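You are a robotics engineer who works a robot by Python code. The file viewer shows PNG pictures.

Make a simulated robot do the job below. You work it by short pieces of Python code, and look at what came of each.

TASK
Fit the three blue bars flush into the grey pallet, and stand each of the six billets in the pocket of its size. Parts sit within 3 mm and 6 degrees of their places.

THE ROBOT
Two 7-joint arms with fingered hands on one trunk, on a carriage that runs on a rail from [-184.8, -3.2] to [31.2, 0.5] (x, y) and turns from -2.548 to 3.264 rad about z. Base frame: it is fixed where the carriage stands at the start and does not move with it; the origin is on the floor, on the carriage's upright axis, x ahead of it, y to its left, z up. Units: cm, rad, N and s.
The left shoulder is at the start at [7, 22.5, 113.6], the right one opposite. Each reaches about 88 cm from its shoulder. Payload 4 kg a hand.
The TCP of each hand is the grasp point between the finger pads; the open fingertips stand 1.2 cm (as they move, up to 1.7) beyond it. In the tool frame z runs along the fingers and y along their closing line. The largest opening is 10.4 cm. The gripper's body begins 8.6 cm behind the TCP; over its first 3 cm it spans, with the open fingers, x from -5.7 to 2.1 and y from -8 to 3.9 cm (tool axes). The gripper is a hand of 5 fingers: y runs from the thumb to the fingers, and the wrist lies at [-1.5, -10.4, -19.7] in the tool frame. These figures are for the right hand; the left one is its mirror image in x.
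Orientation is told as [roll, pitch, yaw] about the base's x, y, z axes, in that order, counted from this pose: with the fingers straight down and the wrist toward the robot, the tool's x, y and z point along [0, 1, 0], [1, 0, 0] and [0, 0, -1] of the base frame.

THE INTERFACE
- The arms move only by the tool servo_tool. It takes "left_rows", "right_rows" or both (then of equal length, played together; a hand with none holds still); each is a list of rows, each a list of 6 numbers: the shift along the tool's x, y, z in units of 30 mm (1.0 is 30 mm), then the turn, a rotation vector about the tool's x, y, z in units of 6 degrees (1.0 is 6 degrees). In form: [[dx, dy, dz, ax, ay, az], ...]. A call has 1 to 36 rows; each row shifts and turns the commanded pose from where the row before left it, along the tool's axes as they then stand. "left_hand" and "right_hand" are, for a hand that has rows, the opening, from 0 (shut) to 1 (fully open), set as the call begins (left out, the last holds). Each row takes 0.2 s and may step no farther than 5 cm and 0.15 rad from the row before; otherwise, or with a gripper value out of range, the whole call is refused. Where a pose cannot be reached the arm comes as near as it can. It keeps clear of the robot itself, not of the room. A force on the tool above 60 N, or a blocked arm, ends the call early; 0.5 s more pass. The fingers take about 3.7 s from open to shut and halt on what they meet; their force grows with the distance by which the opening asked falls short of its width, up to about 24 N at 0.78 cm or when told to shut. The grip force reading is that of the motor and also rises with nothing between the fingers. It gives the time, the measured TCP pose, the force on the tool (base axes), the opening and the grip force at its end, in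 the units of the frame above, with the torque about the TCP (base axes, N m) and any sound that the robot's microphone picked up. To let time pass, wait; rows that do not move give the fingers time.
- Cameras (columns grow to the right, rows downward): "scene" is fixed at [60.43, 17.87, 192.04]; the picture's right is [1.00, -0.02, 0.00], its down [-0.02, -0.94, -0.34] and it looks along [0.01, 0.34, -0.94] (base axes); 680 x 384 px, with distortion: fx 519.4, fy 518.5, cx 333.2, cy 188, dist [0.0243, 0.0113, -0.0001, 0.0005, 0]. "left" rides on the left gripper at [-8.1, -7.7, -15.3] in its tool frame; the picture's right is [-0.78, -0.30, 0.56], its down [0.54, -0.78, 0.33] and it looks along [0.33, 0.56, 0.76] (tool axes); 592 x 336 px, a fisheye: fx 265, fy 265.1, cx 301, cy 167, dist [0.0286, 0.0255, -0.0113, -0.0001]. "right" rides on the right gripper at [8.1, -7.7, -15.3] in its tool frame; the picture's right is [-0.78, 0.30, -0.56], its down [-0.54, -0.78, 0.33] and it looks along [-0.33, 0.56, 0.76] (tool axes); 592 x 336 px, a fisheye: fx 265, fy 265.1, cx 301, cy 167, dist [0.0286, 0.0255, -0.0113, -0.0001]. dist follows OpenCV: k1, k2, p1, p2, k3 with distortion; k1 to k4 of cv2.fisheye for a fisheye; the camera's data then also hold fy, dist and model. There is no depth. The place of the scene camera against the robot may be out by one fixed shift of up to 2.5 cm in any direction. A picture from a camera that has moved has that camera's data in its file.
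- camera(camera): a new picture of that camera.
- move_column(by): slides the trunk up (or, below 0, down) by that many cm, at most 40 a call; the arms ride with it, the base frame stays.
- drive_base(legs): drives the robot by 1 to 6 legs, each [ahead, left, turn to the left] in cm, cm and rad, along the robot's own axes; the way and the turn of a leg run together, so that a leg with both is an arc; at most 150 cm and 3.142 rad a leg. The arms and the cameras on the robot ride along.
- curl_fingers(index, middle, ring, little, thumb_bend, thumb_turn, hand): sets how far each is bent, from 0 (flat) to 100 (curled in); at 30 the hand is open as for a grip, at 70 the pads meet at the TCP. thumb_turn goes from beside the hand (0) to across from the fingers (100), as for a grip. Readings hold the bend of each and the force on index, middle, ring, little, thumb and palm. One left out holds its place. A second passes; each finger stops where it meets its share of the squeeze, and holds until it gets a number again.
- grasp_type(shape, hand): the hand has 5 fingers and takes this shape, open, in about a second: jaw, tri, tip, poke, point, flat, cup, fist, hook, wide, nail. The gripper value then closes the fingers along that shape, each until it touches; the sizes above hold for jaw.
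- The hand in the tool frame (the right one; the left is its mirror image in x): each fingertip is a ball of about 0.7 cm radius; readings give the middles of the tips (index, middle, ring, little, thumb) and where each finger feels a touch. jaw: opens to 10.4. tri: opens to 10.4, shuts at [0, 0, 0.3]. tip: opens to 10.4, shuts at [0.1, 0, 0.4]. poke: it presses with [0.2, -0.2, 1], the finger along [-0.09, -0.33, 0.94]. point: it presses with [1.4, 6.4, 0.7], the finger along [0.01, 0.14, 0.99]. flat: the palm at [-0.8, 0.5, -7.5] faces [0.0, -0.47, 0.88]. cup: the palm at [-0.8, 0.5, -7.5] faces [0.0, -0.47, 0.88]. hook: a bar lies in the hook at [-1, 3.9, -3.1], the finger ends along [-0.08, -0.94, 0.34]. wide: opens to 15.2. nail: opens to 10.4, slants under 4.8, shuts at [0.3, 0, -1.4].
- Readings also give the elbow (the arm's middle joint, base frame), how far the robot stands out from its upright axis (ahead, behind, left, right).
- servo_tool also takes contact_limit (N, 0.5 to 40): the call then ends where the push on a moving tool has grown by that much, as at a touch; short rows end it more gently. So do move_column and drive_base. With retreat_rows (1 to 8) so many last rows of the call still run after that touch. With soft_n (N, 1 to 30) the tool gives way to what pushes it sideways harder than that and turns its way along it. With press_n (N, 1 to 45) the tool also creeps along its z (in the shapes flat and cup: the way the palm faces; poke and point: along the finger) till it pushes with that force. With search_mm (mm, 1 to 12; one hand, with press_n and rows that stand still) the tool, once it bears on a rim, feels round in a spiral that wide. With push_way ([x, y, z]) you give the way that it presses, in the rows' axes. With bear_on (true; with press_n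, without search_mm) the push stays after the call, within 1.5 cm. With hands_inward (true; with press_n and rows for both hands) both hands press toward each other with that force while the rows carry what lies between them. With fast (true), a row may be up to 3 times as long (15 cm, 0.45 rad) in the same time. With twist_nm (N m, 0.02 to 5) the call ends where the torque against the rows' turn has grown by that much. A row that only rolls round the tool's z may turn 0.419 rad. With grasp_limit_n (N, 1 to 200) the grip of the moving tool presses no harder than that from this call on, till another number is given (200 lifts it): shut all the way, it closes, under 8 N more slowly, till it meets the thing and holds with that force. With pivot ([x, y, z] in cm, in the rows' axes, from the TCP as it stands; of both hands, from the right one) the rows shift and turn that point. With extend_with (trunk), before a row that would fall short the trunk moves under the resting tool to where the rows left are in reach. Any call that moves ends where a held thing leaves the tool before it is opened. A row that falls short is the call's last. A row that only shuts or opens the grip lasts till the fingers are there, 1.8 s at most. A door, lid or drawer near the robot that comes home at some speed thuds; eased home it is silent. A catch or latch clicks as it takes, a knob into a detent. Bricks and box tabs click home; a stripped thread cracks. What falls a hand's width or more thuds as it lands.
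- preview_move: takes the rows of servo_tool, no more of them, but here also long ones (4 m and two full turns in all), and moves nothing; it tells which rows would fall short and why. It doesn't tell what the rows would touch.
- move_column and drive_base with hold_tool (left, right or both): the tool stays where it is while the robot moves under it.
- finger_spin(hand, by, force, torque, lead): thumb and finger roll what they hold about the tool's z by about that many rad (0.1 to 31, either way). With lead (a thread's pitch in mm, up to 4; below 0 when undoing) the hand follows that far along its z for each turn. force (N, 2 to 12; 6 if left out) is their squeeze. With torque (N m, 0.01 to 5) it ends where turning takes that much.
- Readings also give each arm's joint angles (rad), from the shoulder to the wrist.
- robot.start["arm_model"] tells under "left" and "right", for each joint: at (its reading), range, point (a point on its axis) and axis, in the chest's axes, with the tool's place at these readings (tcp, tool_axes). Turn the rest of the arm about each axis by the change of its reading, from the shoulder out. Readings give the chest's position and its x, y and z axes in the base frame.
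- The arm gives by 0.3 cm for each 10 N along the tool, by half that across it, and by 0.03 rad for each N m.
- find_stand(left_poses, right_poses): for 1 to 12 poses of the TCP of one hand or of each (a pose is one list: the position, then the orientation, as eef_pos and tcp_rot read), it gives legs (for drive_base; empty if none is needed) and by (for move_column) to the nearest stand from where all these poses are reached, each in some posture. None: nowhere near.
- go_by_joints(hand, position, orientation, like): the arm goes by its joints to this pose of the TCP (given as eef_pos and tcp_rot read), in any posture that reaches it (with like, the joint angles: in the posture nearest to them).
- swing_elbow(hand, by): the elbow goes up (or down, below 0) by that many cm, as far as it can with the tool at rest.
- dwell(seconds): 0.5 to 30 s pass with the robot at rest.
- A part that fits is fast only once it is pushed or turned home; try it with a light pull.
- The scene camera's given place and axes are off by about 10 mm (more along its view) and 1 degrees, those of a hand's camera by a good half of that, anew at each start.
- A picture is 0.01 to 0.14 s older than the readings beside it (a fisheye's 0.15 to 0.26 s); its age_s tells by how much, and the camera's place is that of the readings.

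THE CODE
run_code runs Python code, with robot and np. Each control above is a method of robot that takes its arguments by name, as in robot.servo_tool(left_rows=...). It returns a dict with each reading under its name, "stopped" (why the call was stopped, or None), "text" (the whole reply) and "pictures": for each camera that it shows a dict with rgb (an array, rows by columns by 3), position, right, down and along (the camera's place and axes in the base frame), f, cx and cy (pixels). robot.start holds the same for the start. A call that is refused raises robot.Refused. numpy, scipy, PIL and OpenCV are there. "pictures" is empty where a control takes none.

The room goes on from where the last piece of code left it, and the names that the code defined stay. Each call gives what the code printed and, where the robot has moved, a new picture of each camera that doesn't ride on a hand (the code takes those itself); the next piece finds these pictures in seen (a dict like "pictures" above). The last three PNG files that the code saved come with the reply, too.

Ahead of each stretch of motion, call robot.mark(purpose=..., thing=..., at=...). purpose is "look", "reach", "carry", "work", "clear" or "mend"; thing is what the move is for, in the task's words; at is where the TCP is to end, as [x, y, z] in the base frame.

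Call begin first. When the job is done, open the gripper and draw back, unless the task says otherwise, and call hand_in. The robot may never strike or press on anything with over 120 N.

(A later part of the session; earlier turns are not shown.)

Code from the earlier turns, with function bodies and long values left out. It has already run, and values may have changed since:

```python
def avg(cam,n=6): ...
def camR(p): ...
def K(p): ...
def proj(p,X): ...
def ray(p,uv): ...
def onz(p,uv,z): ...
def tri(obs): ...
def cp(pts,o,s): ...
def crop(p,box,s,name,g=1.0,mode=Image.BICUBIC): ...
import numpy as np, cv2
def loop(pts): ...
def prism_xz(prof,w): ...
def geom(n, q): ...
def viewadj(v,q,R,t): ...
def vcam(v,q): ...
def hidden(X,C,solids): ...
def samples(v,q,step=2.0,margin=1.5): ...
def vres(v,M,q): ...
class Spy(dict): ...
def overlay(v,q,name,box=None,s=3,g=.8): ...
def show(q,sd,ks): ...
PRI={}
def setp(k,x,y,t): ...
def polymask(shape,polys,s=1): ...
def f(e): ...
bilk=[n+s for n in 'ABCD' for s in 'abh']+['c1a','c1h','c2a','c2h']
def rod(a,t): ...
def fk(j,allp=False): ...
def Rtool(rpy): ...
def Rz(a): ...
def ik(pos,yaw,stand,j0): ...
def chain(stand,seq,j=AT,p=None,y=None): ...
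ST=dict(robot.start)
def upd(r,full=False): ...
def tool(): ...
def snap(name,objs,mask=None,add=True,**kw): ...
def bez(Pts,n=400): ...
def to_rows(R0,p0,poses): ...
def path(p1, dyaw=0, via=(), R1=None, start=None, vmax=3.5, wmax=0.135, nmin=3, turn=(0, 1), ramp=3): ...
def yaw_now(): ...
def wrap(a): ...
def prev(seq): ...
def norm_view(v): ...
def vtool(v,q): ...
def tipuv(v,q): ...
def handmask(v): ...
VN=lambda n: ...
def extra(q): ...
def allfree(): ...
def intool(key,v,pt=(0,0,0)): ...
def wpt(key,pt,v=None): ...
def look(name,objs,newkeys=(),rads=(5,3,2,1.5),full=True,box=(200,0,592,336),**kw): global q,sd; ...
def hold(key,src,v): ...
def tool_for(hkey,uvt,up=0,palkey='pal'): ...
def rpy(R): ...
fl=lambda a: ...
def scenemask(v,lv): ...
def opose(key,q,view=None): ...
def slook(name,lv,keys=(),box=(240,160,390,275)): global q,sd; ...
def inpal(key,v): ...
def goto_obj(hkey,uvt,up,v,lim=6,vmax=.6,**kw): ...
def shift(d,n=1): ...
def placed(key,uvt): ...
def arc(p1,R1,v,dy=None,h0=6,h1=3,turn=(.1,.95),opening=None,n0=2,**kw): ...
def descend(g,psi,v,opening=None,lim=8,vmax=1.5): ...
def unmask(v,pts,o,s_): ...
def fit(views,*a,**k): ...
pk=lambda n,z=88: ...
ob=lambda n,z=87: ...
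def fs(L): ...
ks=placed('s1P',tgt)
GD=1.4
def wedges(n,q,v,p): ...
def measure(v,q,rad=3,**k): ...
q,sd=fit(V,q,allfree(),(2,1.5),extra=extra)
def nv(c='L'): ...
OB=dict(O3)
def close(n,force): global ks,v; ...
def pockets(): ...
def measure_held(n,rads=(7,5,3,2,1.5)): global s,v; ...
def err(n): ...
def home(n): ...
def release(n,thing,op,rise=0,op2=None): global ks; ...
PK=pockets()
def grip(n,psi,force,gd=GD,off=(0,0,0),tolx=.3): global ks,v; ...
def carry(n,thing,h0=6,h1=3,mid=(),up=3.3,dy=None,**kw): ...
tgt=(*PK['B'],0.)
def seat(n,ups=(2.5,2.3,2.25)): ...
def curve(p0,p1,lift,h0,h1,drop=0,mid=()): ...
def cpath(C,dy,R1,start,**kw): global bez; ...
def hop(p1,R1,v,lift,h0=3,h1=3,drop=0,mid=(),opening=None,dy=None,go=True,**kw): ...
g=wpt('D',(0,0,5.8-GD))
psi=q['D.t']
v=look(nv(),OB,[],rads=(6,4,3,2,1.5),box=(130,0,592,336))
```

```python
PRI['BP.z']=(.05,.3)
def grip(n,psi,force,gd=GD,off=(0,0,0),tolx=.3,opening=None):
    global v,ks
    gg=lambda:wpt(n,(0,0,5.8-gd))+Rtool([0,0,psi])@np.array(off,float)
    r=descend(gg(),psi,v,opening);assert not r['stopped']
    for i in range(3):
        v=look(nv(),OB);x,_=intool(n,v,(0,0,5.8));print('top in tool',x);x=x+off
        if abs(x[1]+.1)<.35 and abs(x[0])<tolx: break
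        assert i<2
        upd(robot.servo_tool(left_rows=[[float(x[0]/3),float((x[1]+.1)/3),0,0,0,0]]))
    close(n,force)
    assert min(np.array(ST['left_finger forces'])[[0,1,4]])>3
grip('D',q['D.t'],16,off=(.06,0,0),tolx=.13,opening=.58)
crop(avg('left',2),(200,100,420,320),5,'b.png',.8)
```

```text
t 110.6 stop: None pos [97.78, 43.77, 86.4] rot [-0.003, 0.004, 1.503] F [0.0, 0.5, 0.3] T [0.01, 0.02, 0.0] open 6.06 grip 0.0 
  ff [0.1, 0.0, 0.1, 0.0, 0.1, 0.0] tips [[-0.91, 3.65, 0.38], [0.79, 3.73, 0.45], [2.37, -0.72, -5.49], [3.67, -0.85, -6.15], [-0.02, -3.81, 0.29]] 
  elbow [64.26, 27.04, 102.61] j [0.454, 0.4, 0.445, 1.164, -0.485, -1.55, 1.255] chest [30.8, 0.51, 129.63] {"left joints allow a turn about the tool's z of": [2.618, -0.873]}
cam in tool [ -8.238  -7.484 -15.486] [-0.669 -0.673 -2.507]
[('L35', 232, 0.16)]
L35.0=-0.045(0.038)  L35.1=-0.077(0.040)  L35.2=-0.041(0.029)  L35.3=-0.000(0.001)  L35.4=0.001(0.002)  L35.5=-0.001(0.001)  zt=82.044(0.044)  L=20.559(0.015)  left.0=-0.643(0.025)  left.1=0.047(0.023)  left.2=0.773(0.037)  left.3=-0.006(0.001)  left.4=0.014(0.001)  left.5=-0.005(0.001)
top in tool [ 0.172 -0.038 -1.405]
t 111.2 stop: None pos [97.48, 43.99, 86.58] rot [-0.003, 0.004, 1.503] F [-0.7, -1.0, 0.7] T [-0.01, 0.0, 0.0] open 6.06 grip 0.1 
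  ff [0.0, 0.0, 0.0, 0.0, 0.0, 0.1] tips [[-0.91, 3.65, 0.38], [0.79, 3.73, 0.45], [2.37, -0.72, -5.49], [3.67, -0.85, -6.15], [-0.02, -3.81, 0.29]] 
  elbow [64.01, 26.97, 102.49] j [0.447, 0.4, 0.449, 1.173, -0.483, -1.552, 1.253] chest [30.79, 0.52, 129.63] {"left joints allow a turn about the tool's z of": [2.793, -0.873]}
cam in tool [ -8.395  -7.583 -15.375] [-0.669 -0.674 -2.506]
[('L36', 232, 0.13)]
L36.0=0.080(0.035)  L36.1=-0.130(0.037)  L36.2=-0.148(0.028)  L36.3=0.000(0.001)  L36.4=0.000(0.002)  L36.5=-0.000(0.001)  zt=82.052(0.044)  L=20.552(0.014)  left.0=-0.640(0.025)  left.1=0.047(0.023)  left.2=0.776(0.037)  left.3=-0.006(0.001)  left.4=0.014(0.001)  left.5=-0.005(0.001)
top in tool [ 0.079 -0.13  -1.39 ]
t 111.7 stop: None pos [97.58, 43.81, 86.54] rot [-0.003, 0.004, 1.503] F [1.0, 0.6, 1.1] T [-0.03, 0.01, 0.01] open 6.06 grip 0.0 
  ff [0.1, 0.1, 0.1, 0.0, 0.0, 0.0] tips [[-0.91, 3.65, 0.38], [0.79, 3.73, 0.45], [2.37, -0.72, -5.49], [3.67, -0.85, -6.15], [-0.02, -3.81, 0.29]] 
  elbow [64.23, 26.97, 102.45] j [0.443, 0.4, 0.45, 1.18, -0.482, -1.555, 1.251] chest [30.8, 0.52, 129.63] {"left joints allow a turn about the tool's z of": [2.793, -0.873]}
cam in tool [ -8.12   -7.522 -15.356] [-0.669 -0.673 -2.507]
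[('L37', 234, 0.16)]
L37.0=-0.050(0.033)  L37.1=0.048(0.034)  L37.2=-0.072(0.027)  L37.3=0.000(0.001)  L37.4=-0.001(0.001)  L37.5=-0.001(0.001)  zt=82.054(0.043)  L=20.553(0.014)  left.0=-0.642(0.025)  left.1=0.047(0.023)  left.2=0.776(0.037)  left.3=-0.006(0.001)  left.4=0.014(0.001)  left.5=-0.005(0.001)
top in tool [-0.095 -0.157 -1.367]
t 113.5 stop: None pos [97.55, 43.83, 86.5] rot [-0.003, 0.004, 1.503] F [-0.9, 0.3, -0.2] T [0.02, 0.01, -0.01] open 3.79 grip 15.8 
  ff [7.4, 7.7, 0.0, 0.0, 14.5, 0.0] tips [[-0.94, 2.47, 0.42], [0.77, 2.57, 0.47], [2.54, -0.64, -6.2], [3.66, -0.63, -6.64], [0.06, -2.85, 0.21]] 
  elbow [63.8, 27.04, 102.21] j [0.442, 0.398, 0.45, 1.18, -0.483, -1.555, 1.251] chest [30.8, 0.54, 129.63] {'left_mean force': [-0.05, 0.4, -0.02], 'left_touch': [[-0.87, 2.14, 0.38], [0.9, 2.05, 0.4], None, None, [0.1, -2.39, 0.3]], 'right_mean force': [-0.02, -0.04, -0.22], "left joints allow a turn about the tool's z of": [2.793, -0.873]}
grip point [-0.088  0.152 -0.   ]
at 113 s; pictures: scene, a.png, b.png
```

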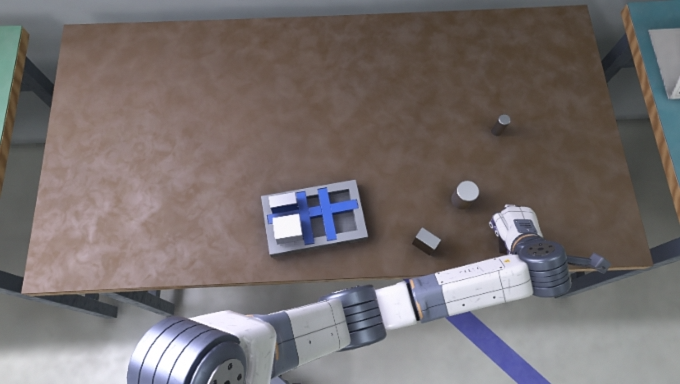

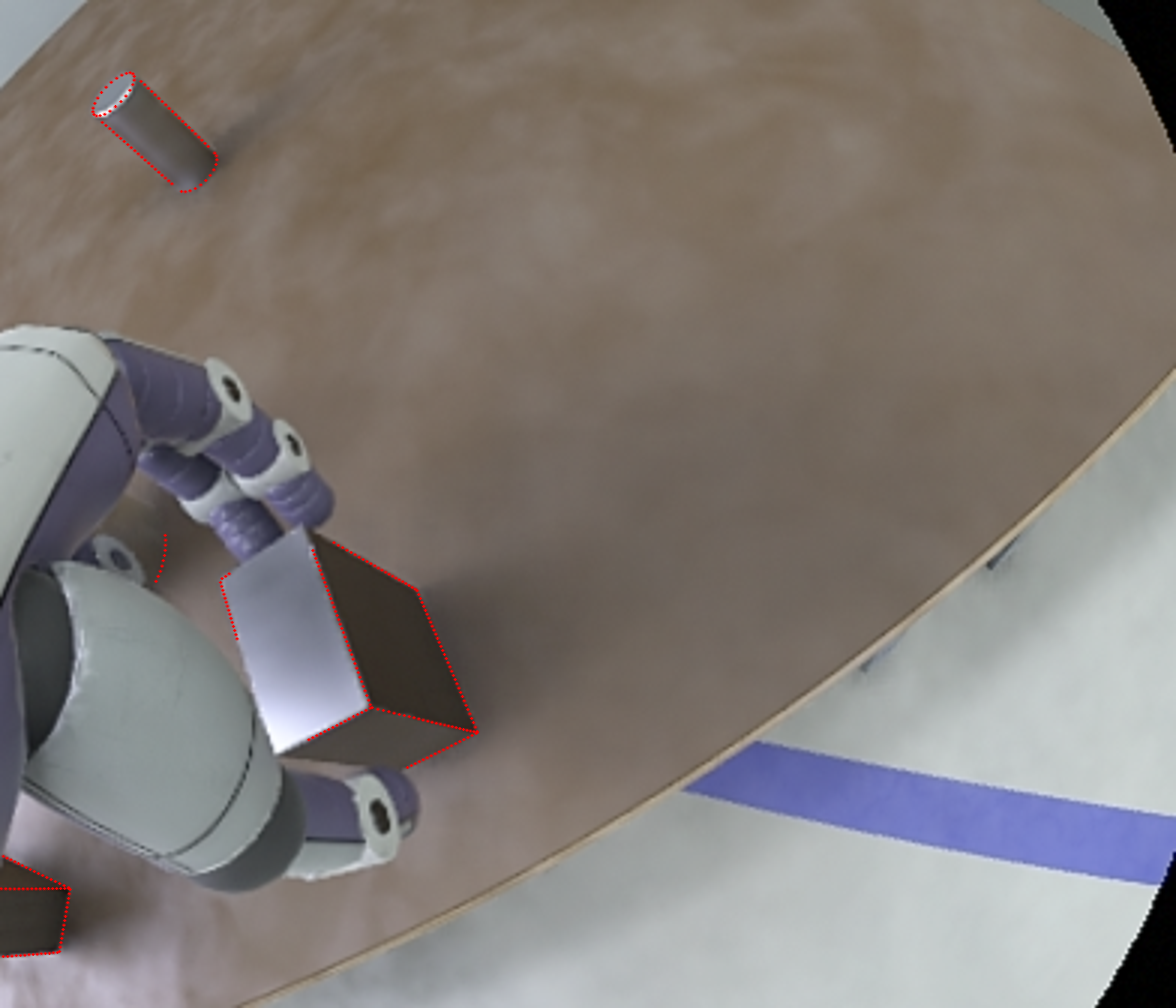

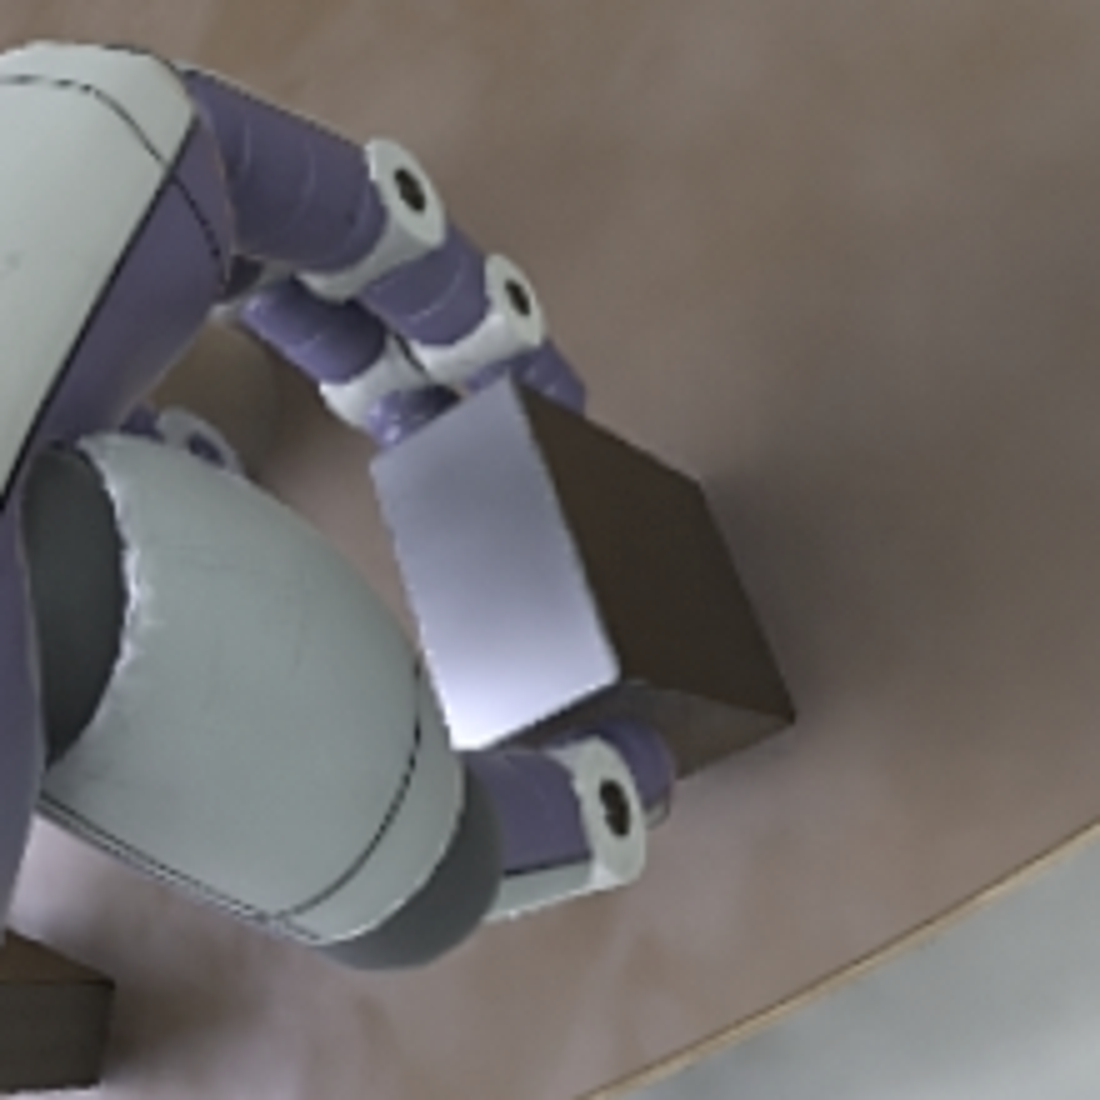

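```python
def carry2(n,thing,lift,h0,h1,drop=0,mid=(),up=3.3,**kw):
    R1,p1=tool_for(n+'H',tgt,up)
    robot.mark(purpose='carry',thing=thing,at=fl(p1-[0,0,up]))
    hop(p1,R1,v,lift,h0,h1,drop,mid,**{**dict(vmax=3,ramp=4),**kw});measure_held(n)
PK=pockets();tgt=(*PK['D'],np.pi/2)
R1,p1=tool_for('DH',tgt,3.3);p0=vtool(v,q)[1];C=curve(p0,p1,3,9,6)
near=np.hypot(C[:,0]-q['C.x'],C[:,1]-q['C.y'])<6;cl=(C[near,2]-p0[2]).min()-5.85;print('clearance over C',cl);assert cl>1.5
carry2('D','first short flat billet',3,9,6)
```

```text
clearance over C 2.962679916740166
19 [58.247 47.896 90.778] 0.23 every row is in reach
t 118.6 stop: None pos [58.02, 47.85, 90.72] rot [-0.005, 0.004, 1.733] F [0.7, 0.2, -5.7] T [-0.03, 0.01, -0.01] open 3.71 grip 15.8 
  ff [7.1, 7.3, 0.1, 0.0, 14.4, 0.0] tips [[-0.94, 2.47, 0.42], [0.77, 2.44, 0.51], [2.47, -0.5, -6.46], [3.7, -0.49, -6.98], [0.06, -2.85, 0.21]] 
  elbow [31.42, 23.83, 98.99] j [-0.471, -0.065, 1.016, 2.339, -0.222, -1.742, 1.101] chest [30.75, 0.48, 129.84] {'left_touch': [[-0.93, 2.12, 0.44], [0.81, 2.09, 0.39], None, None, [-0.03, -2.45, 0.28]], "left joints allow a turn about the tool's z of": [4.887, -3.665]}
cam in tool [ -8.249  -7.58  -15.229] [-0.673 -0.674 -2.508]
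[('L38', 827, 0.13)]
L38.0=0.064(0.008)  L38.1=0.028(0.007)  L38.2=-0.091(0.011)  L38.3=0.001(0.001)  L38.4=0.001(0.001)  L38.5=0.000(0.000)  DH.x=-0.106(0.021)  DH.y=0.185(0.026)  DH.z=-4.586(0.072)  DH.r=-0.003(0.005)  DH.p=0.015(0.008)  DH.t=-1.578(0.005)  zt=82.054(0.000)  L=20.553(0.000)  left.0=-0.642(0.000)  left.1=0.047(0.000)  left.2=0.776(0.000)  left.3=-0.006(0.000)  left.4=0.014(0.000)  left.5=-0.005(0.000)
DH.x=-0.127(0.020)  DH.y=0.208(0.025)  DH.z=-4.489(0.047)  DH.r=0.000(0.004)  DH.p=0.014(0.008)  DH.t=-1.577(0.006)
(array([ 0.486, -2.303,  3.04 ]), array([-0.004,  0.017,  1.568])) [ 0.513 -2.319  1.571] grip pt [-0.128  0.145 -0.057]
at 119 s; pictures: scene, b.png, a.png
```

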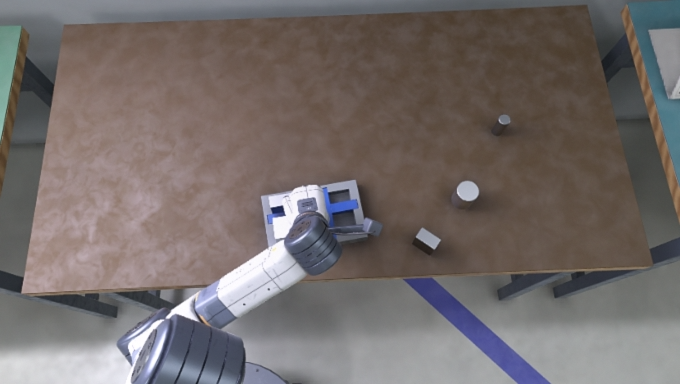

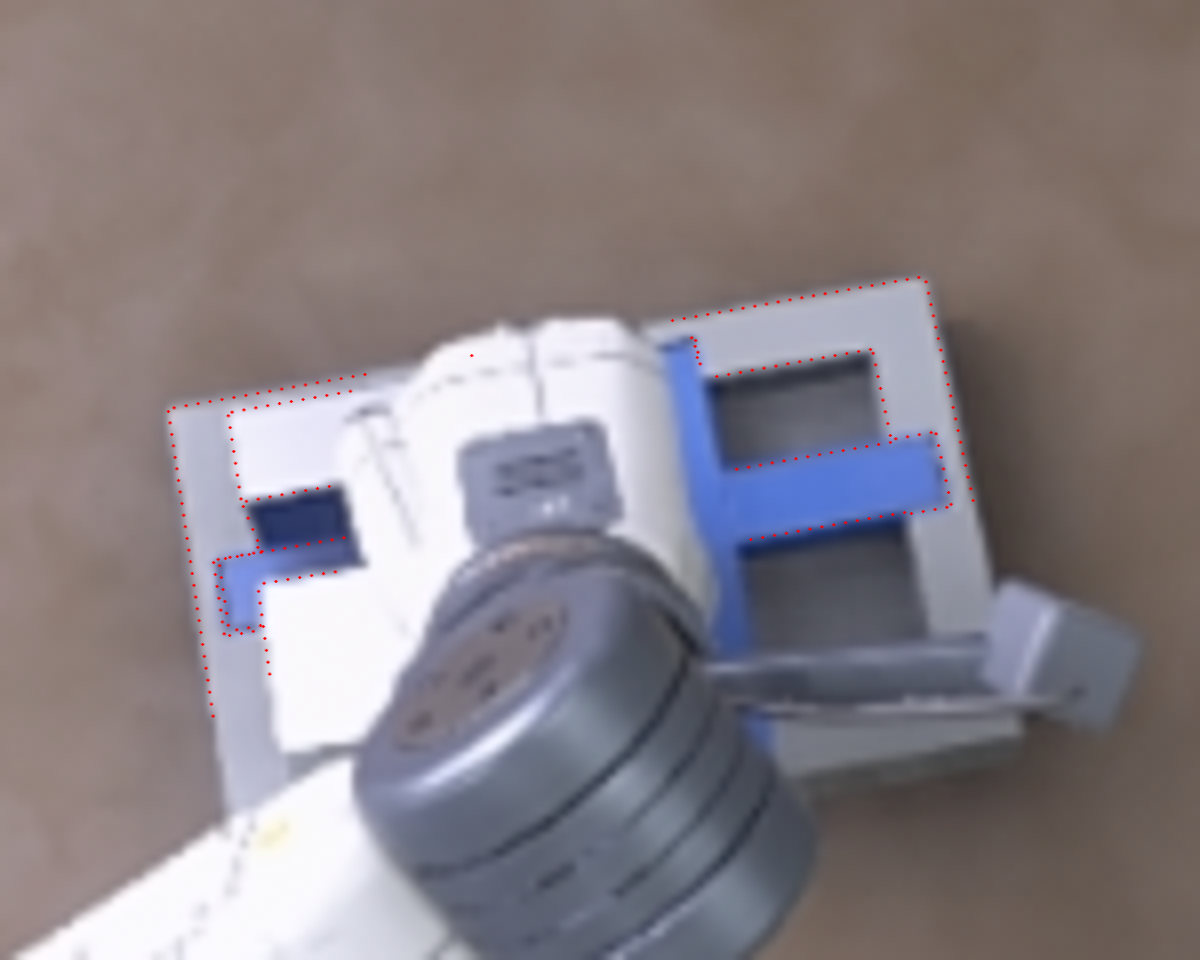

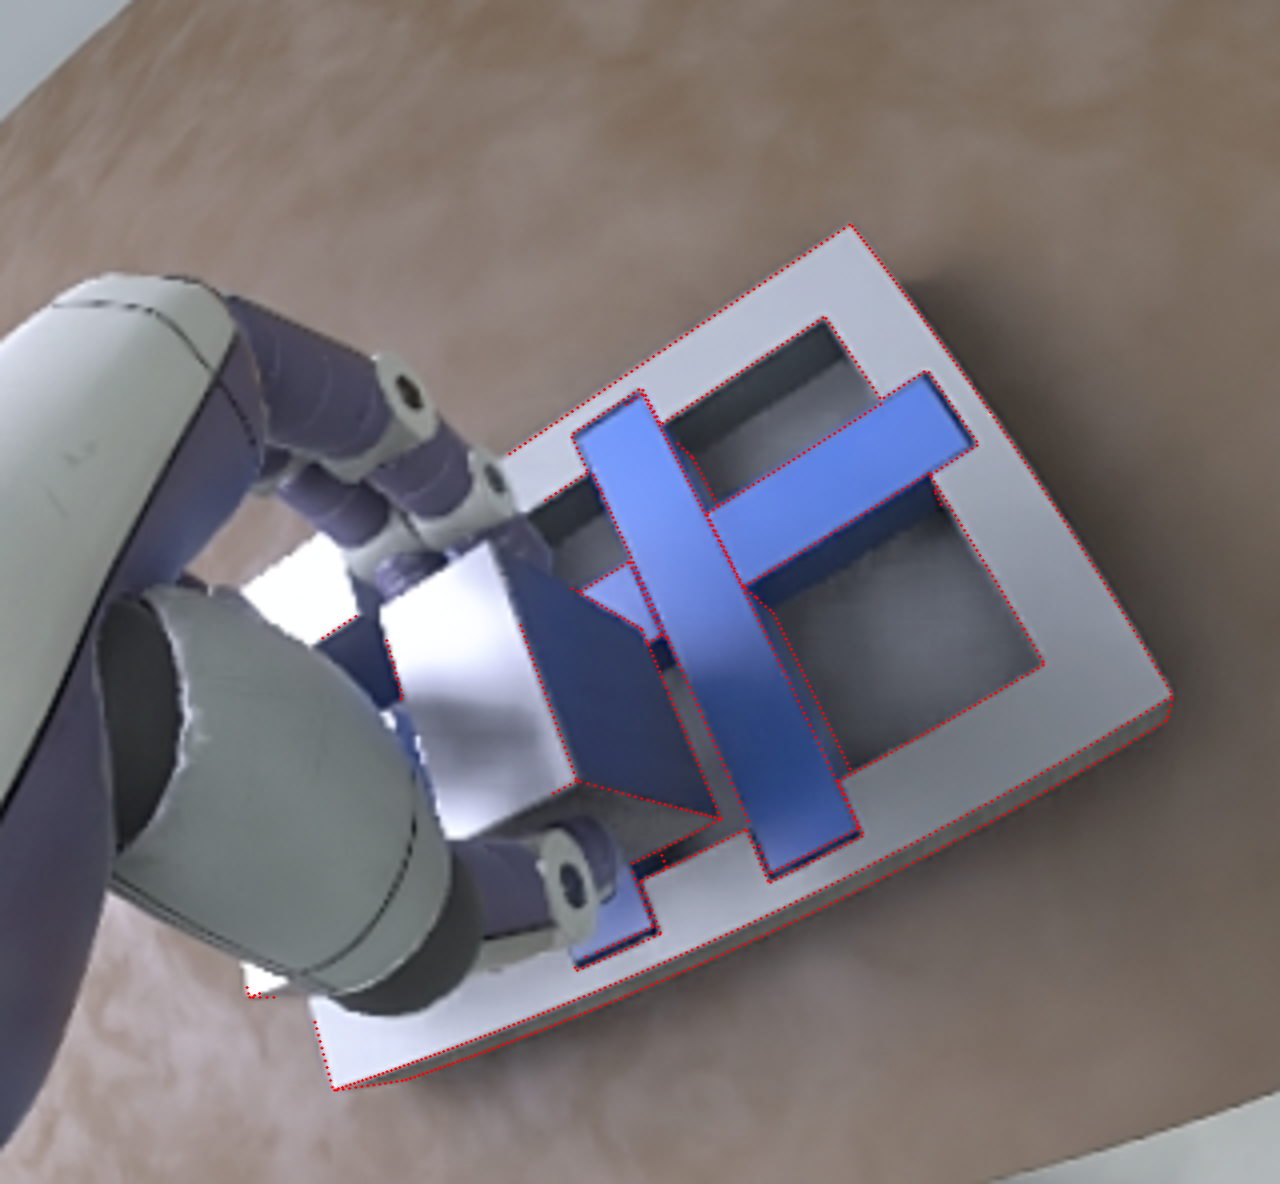

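```python
seat('D',(2.4,2.3,2.25))
```

```text
delta [ 0.058 -0.082 -0.637] [0.016 0.007 0.003]
t 119.8 stop: None pos [58.14, 47.77, 90.07] rot [0.001, -0.008, 1.734] F [-0.5, -0.3, -5.3] T [0.01, 0.0, -0.01] open 3.71 grip 15.9 
  ff [7.2, 7.4, 0.0, 0.0, 14.5, 0.1] tips [[-0.94, 2.47, 0.42], [0.77, 2.44, 0.51], [2.47, -0.5, -6.46], [3.7, -0.49, -6.98], [0.06, -2.85, 0.21]] 
  elbow [30.05, 25.86, 100.09] j [-0.543, -0.019, 0.948, 2.327, -0.199, -1.751, 1.203] chest [30.75, 0.49, 129.82] {'left_touch': [[-0.91, 2.0, 0.41], [0.83, 2.06, 0.36], None, None, [-0.03, -2.39, 0.32]], "left joints allow a turn about the tool's z of": [5.061, -3.665]}
cam in tool [ -8.297  -7.499 -15.449] [-0.673 -0.671 -2.507]
[('L39', 831, 0.12)]
L39.0=-0.002(0.007)  L39.1=0.000(0.006)  L39.2=-0.084(0.010)  L39.3=0.001(0.001)  L39.4=0.001(0.001)  L39.5=0.000(0.000)  DH.x=-0.123(0.021)  DH.y=0.219(0.025)  DH.z=-4.523(0.071)  DH.r=-0.003(0.005)  DH.p=0.017(0.008)  DH.t=-1.581(0.006)  zt=82.080(0.000)  L=20.553(0.000)  left.0=-0.652(0.000)  left.1=0.041(0.000)  left.2=0.757(0.000)  left.3=-0.006(0.000)  left.4=0.014(0.000)  left.5=-0.005(0.000)
DH.x=-0.127(0.018)  DH.y=0.214(0.021)  DH.z=-4.496(0.044)  DH.r=-0.001(0.003)  DH.p=0.016(0.006)  DH.t=-1.579(0.004)
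(array([ 0.517, -2.346,  2.484]), array([0.001, 0.007, 1.567])) [ 0.513 -2.319  1.571] grip pt [-0.124  0.145 -0.064]
delta [-0.01  -0.006 -2.783] [ 0.007 -0.     0.004]
t 121.7 stop: None pos [58.13, 47.8, 87.53] rot [0.0, -0.015, 1.74] F [0.1, -0.2, -3.1] T [-0.06, 0.03, -0.04] open 3.71 grip 15.4 
  ff [7.0, 7.5, 0.1, 0.1, 14.5, 0.0] tips [[-0.94, 2.47, 0.42], [0.8, 2.58, 0.44], [2.47, -0.5, -6.46], [3.7, -0.49, -6.98], [0.06, -2.85, 0.21]] 
  elbow [28.62, 26.53, 100.66] j [-0.592, -0.009, 0.878, 2.264, -0.206, -1.686, 1.306] chest [30.7, 0.44, 129.84] {'left_touch': [[-0.91, 2.15, 0.42], [0.81, 2.11, 0.36], None, None, [0.0, -2.35, 0.3]], "left joints allow a turn about the tool's z of": [5.061, -3.84]}
cam in tool [ -8.323  -7.524 -15.305] [-0.673 -0.669 -2.506]
[('L40', 796, 0.12)]
L40.0=0.009(0.005)  L40.1=-0.039(0.004)  L40.2=0.033(0.008)  L40.3=0.004(0.001)  L40.4=-0.000(0.001)  L40.5=0.001(0.000)  DH.x=-0.072(0.599)  DH.y=0.027(0.754)  DH.z=-4.727(0.456)  DH.r=-0.016(0.067)  DH.p=-0.000(0.082)  DH.t=-1.576(0.052)  zt=82.088(0.000)  L=20.552(0.000)  left.0=-0.654(0.000)  left.1=0.039(0.000)  left.2=0.754(0.000)  left.3=-0.006(0.000)  left.4=0.014(0.000)  left.5=-0.005(0.000)
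DH.x=-0.127(0.018)  DH.y=0.212(0.021)  DH.z=-4.502(0.042)  DH.r=-0.003(0.003)  DH.p=0.017(0.005)  DH.t=-1.579(0.004)
(array([ 0.539, -2.333, -0.024]), array([-0.003, -0.001,  1.573])) [ 0.513 -2.319  1.571] grip pt [-0.116  0.138 -0.069]
at 122 s; pictures: scene, b.png, a.png
```

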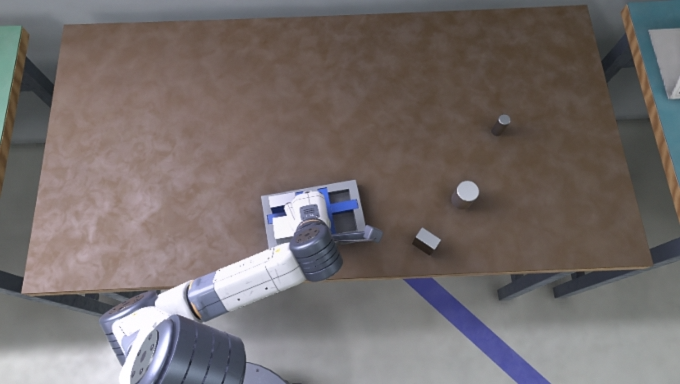

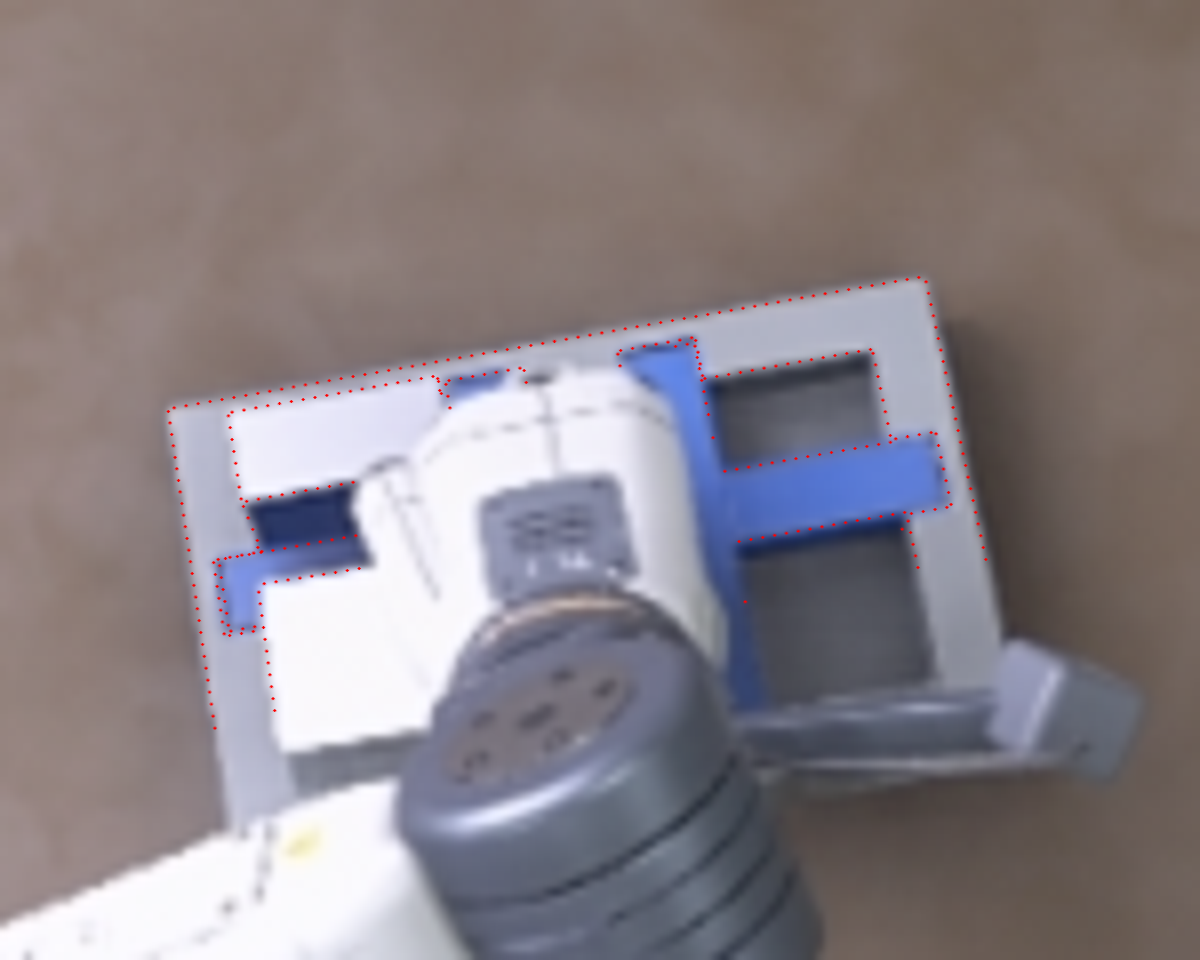

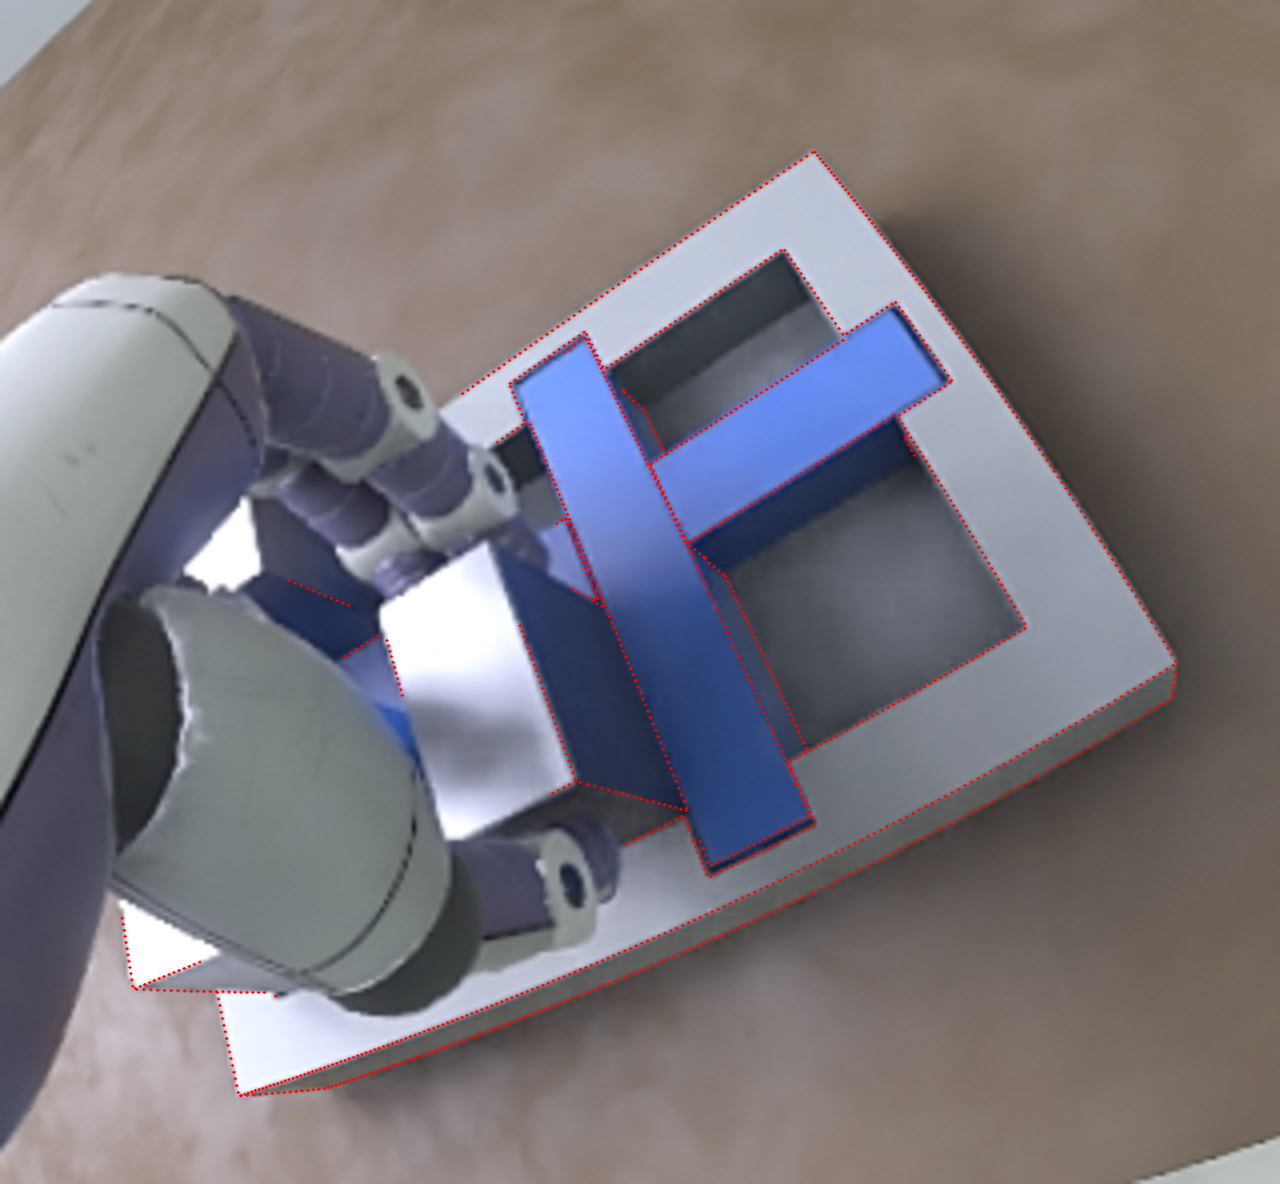

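```python
release('D','first short flat billet',.54);PRI['DP.z']=(.05,.3)
psi=q['pal.t']+np.pi/4;g=wpt('c1',(0,0,5.8-1.2))
robot.mark(purpose='reach',thing='thin round billet',at=fl(g))
hop(g+[0,0,4.2+10],Rtool([0,0,psi]),v,4.0,h0=7,h1=0)
upd(robot.move_column(by=-10))
v=look(nv(),OB,[],rads=(6,4,3,2,1.5),box=(130,0,592,336));s=slook(nv('S'),v,ks,box=(240,145,390,265));print(intool('c1',v,(0,0,5.8)))
print(robot.preview_move(left_rows=shift([0,0,-4.3],2))['text'])
```

```text
t 123.1 stop: None pos [58.07, 47.76, 87.23] rot [0.0, -0.015, 1.74] F [-1.3, -0.2, 0.0] T [0.01, -0.02, -0.04] open 5.63 grip 0.0 
  ff [0.1, 0.0, 0.1, 0.0, 0.0, 0.0] tips [[-0.89, 3.44, 0.38], [0.83, 3.48, 0.43], [2.47, -0.73, -5.82], [3.65, -0.63, -6.34], [-0.03, -3.59, 0.28]] 
  elbow [28.93, 26.56, 100.86] j [-0.592, -0.012, 0.874, 2.26, -0.209, -1.681, 1.307] chest [30.72, 0.44, 129.83] {'left_mean force': [-0.3, 0.23, -0.23], 'right_mean force': [0.05, 0.29, -0.07], "left joints allow a turn about the tool's z of": [5.061, -3.84]}
18 [ 99.424  69.949 100.89 ] -0.8 every row is in reach
t 127.6 stop: None pos [99.38, 69.65, 100.83] rot [0.003, -0.003, 0.939] F [-0.1, -0.1, -0.4] T [-0.01, -0.02, 0.01] open 5.63 grip 0.1 
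  ff [0.0, 0.0, 0.1, 0.1, 0.0, 0.0] tips [[-0.89, 3.44, 0.38], [0.83, 3.48, 0.43], [2.52, -0.64, -5.57], [3.5, -0.87, -6.09], [-0.03, -3.59, 0.28]] 
  elbow [65.29, 44.4, 118.52] j [0.62, 1.098, 0.225, 0.607, 0.361, -1.082, 0.429] chest [30.72, 0.43, 129.87] {"left joints allow a turn about the tool's z of": [0.524, -0.524]}
t 129.4 stop: None pos [99.37, 69.71, 91.05] rot [0.003, -0.003, 0.939] F [-0.4, 0.1, -0.2] T [0.01, 0.0, -0.03] open 5.63 grip 0.1 
  ff [0.0, 0.0, 0.0, 0.0, 0.0, 0.1] tips [[-0.89, 3.44, 0.38], [0.83, 3.48, 0.43], [2.52, -0.64, -5.57], [3.5, -0.87, -6.09], [-0.03, -3.59, 0.28]] 
  elbow [65.75, 44.21, 108.82] j [0.625, 1.103, 0.211, 0.606, 0.37, -1.084, 0.433] chest [30.66, 0.53, 119.67] {}
cam in tool [ -8.188  -7.597 -15.187] [-0.673 -0.675 -2.508]
[('L41', 60, 0.19)]
L41.0=0.029(0.036)  L41.1=-0.012(0.049)  L41.2=-0.016(0.067)  L41.3=0.000(0.003)  L41.4=0.001(0.003)  L41.5=-0.000(0.003)  zt=82.090(0.039)  L=20.551(0.013)  left.0=-0.655(0.023)  left.1=0.039(0.021)  left.2=0.752(0.033)  left.3=-0.006(0.001)  left.4=0.014(0.001)  left.5=-0.005(0.001)
DP.x=0.513(2.000)  DP.y=-2.319(2.000)  DP.z=0.050(0.300)  DP.r=0.000(0.020)  DP.p=0.000(0.020)  DP.t=1.571(0.300)
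(array([0.175, 0.136, 3.091]), array([[-0.807,  0.591,  0.003],
       [ 0.591,  0.807,  0.004],
       [-0.   ,  0.005, -1.   ]]))
every row is in reach
left fingertips at the last pose, as now bent (base frame): [[102.2, 72.0, 86.2], [100.8, 73.0, 86.2], [96.9, 70.6, 92.1], [96.0, 71.2, 92.8], [97.3, 66.8, 86.3]]
at 129 s; pictures: scene, a.png, b.png
```

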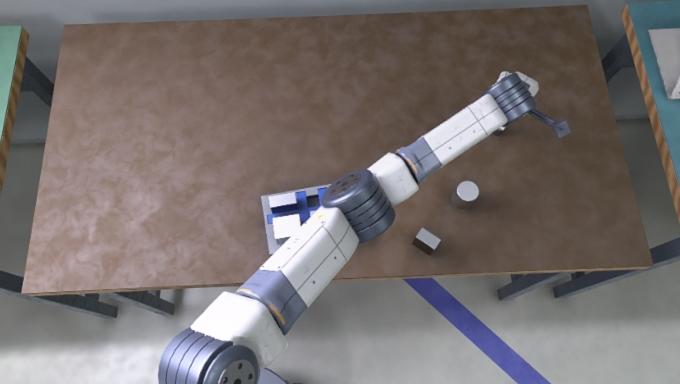

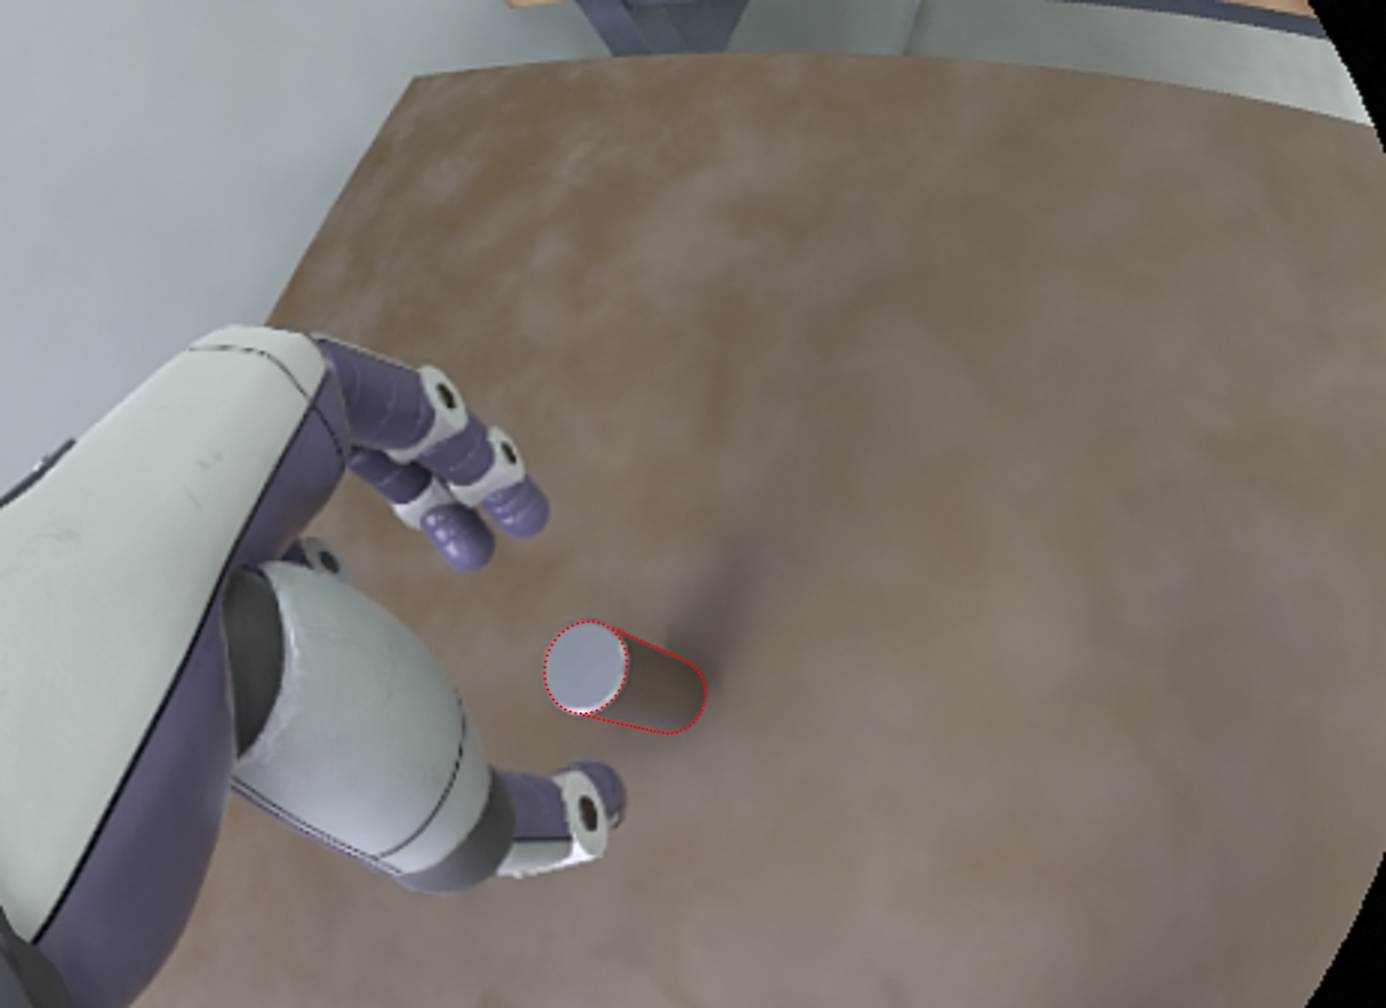

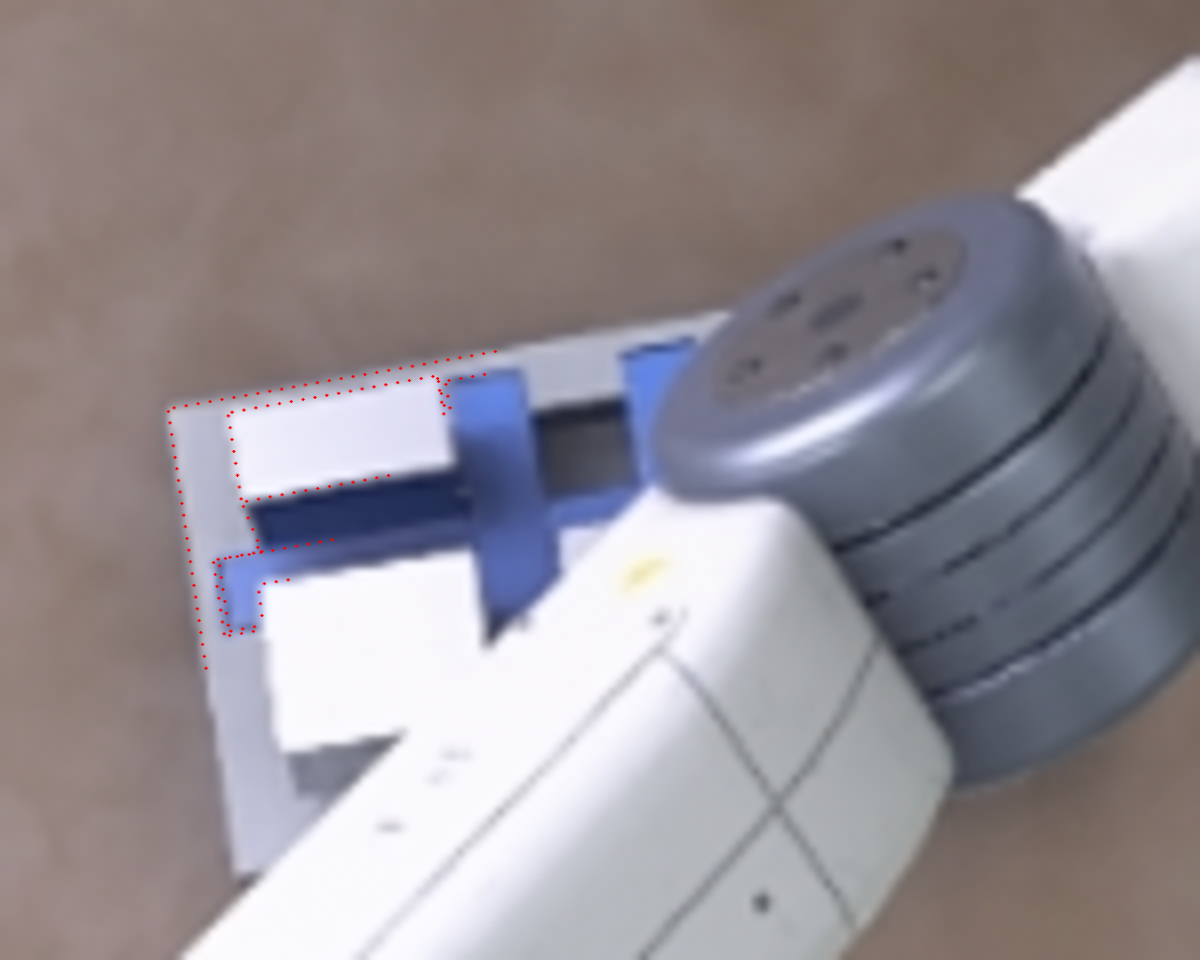

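```python
ksD=ks
for k,s_ in zip(ksD,(.15,.15,.3,.02,.02,.04)): PRI[k]=(q[k],s_)
grip('c1',psi,10,gd=1.25,off=(.03,-.1,0),tolx=.2,opening=.39)
crop(avg('left',2),(200,100,420,320),5,'b.png',.8)
```

```text
t 131.6 stop: None pos [99.35, 69.79, 86.45] rot [0.001, -0.002, 0.947] F [0.1, 1.2, -0.5] T [-0.01, 0.02, -0.03] open 3.97 grip 0.0 
  ff [0.0, 0.1, 0.1, 0.0, 0.0, 0.0] tips [[-0.91, 2.75, 0.36], [0.89, 2.74, 0.48], [2.52, -0.64, -5.57], [3.6, -0.77, -6.11], [0.01, -2.76, 0.3]] 
  elbow [66.35, 42.96, 108.17] j [0.649, 1.063, 0.192, 0.483, 0.349, -0.962, 0.429] chest [30.7, 0.54, 119.66] {"left joints allow a turn about the tool's z of": [0.349, -0.349]}
cam in tool [ -8.123  -7.443 -15.273] [-0.674 -0.672 -2.507]
[('L42', 71, 0.22)]
L42.0=-0.093(0.032)  L42.1=0.010(0.046)  L42.2=0.071(0.064)  L42.3=-0.001(0.003)  L42.4=-0.000(0.003)  L42.5=0.000(0.003)  zt=82.087(0.039)  L=20.554(0.013)  left.0=-0.656(0.023)  left.1=0.041(0.021)  left.2=0.749(0.033)  left.3=-0.006(0.001)  left.4=0.014(0.001)  left.5=-0.005(0.001)
top in tool [-0.046  0.092 -1.374]
t 134.0 stop: None pos [99.38, 69.79, 86.48] rot [-0.003, 0.002, 0.948] F [0.9, -0.8, 0.1] T [0.01, 0.0, 0.03] open 1.87 grip 9.9 
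  ff [4.3, 3.8, 0.0, 0.1, 8.2, 0.1] tips [[-0.8, 1.62, 0.43], [0.92, 1.43, 0.29], [2.53, -0.65, -6.5], [3.71, -0.58, -6.99], [-0.06, -1.7, 0.29]] 
  elbow [66.53, 43.48, 108.36] j [0.665, 1.065, 0.19, 0.468, 0.351, -0.96, 0.419] chest [30.71, 0.54, 119.66] {'left_mean force': [0.24, 0.14, -0.04], 'left_touch': [[-0.69, 1.13, 0.42], [0.65, 1.07, 0.28], None, None, [-0.04, -1.18, 0.27]], 'right_mean force': [0.08, -0.17, 0.04], "left joints allow a turn about the tool's z of": [0.349, -0.349]}
grip point [-0.053 -0.083  0.   ]
at 134 s; pictures: scene, a.png, b.png
```

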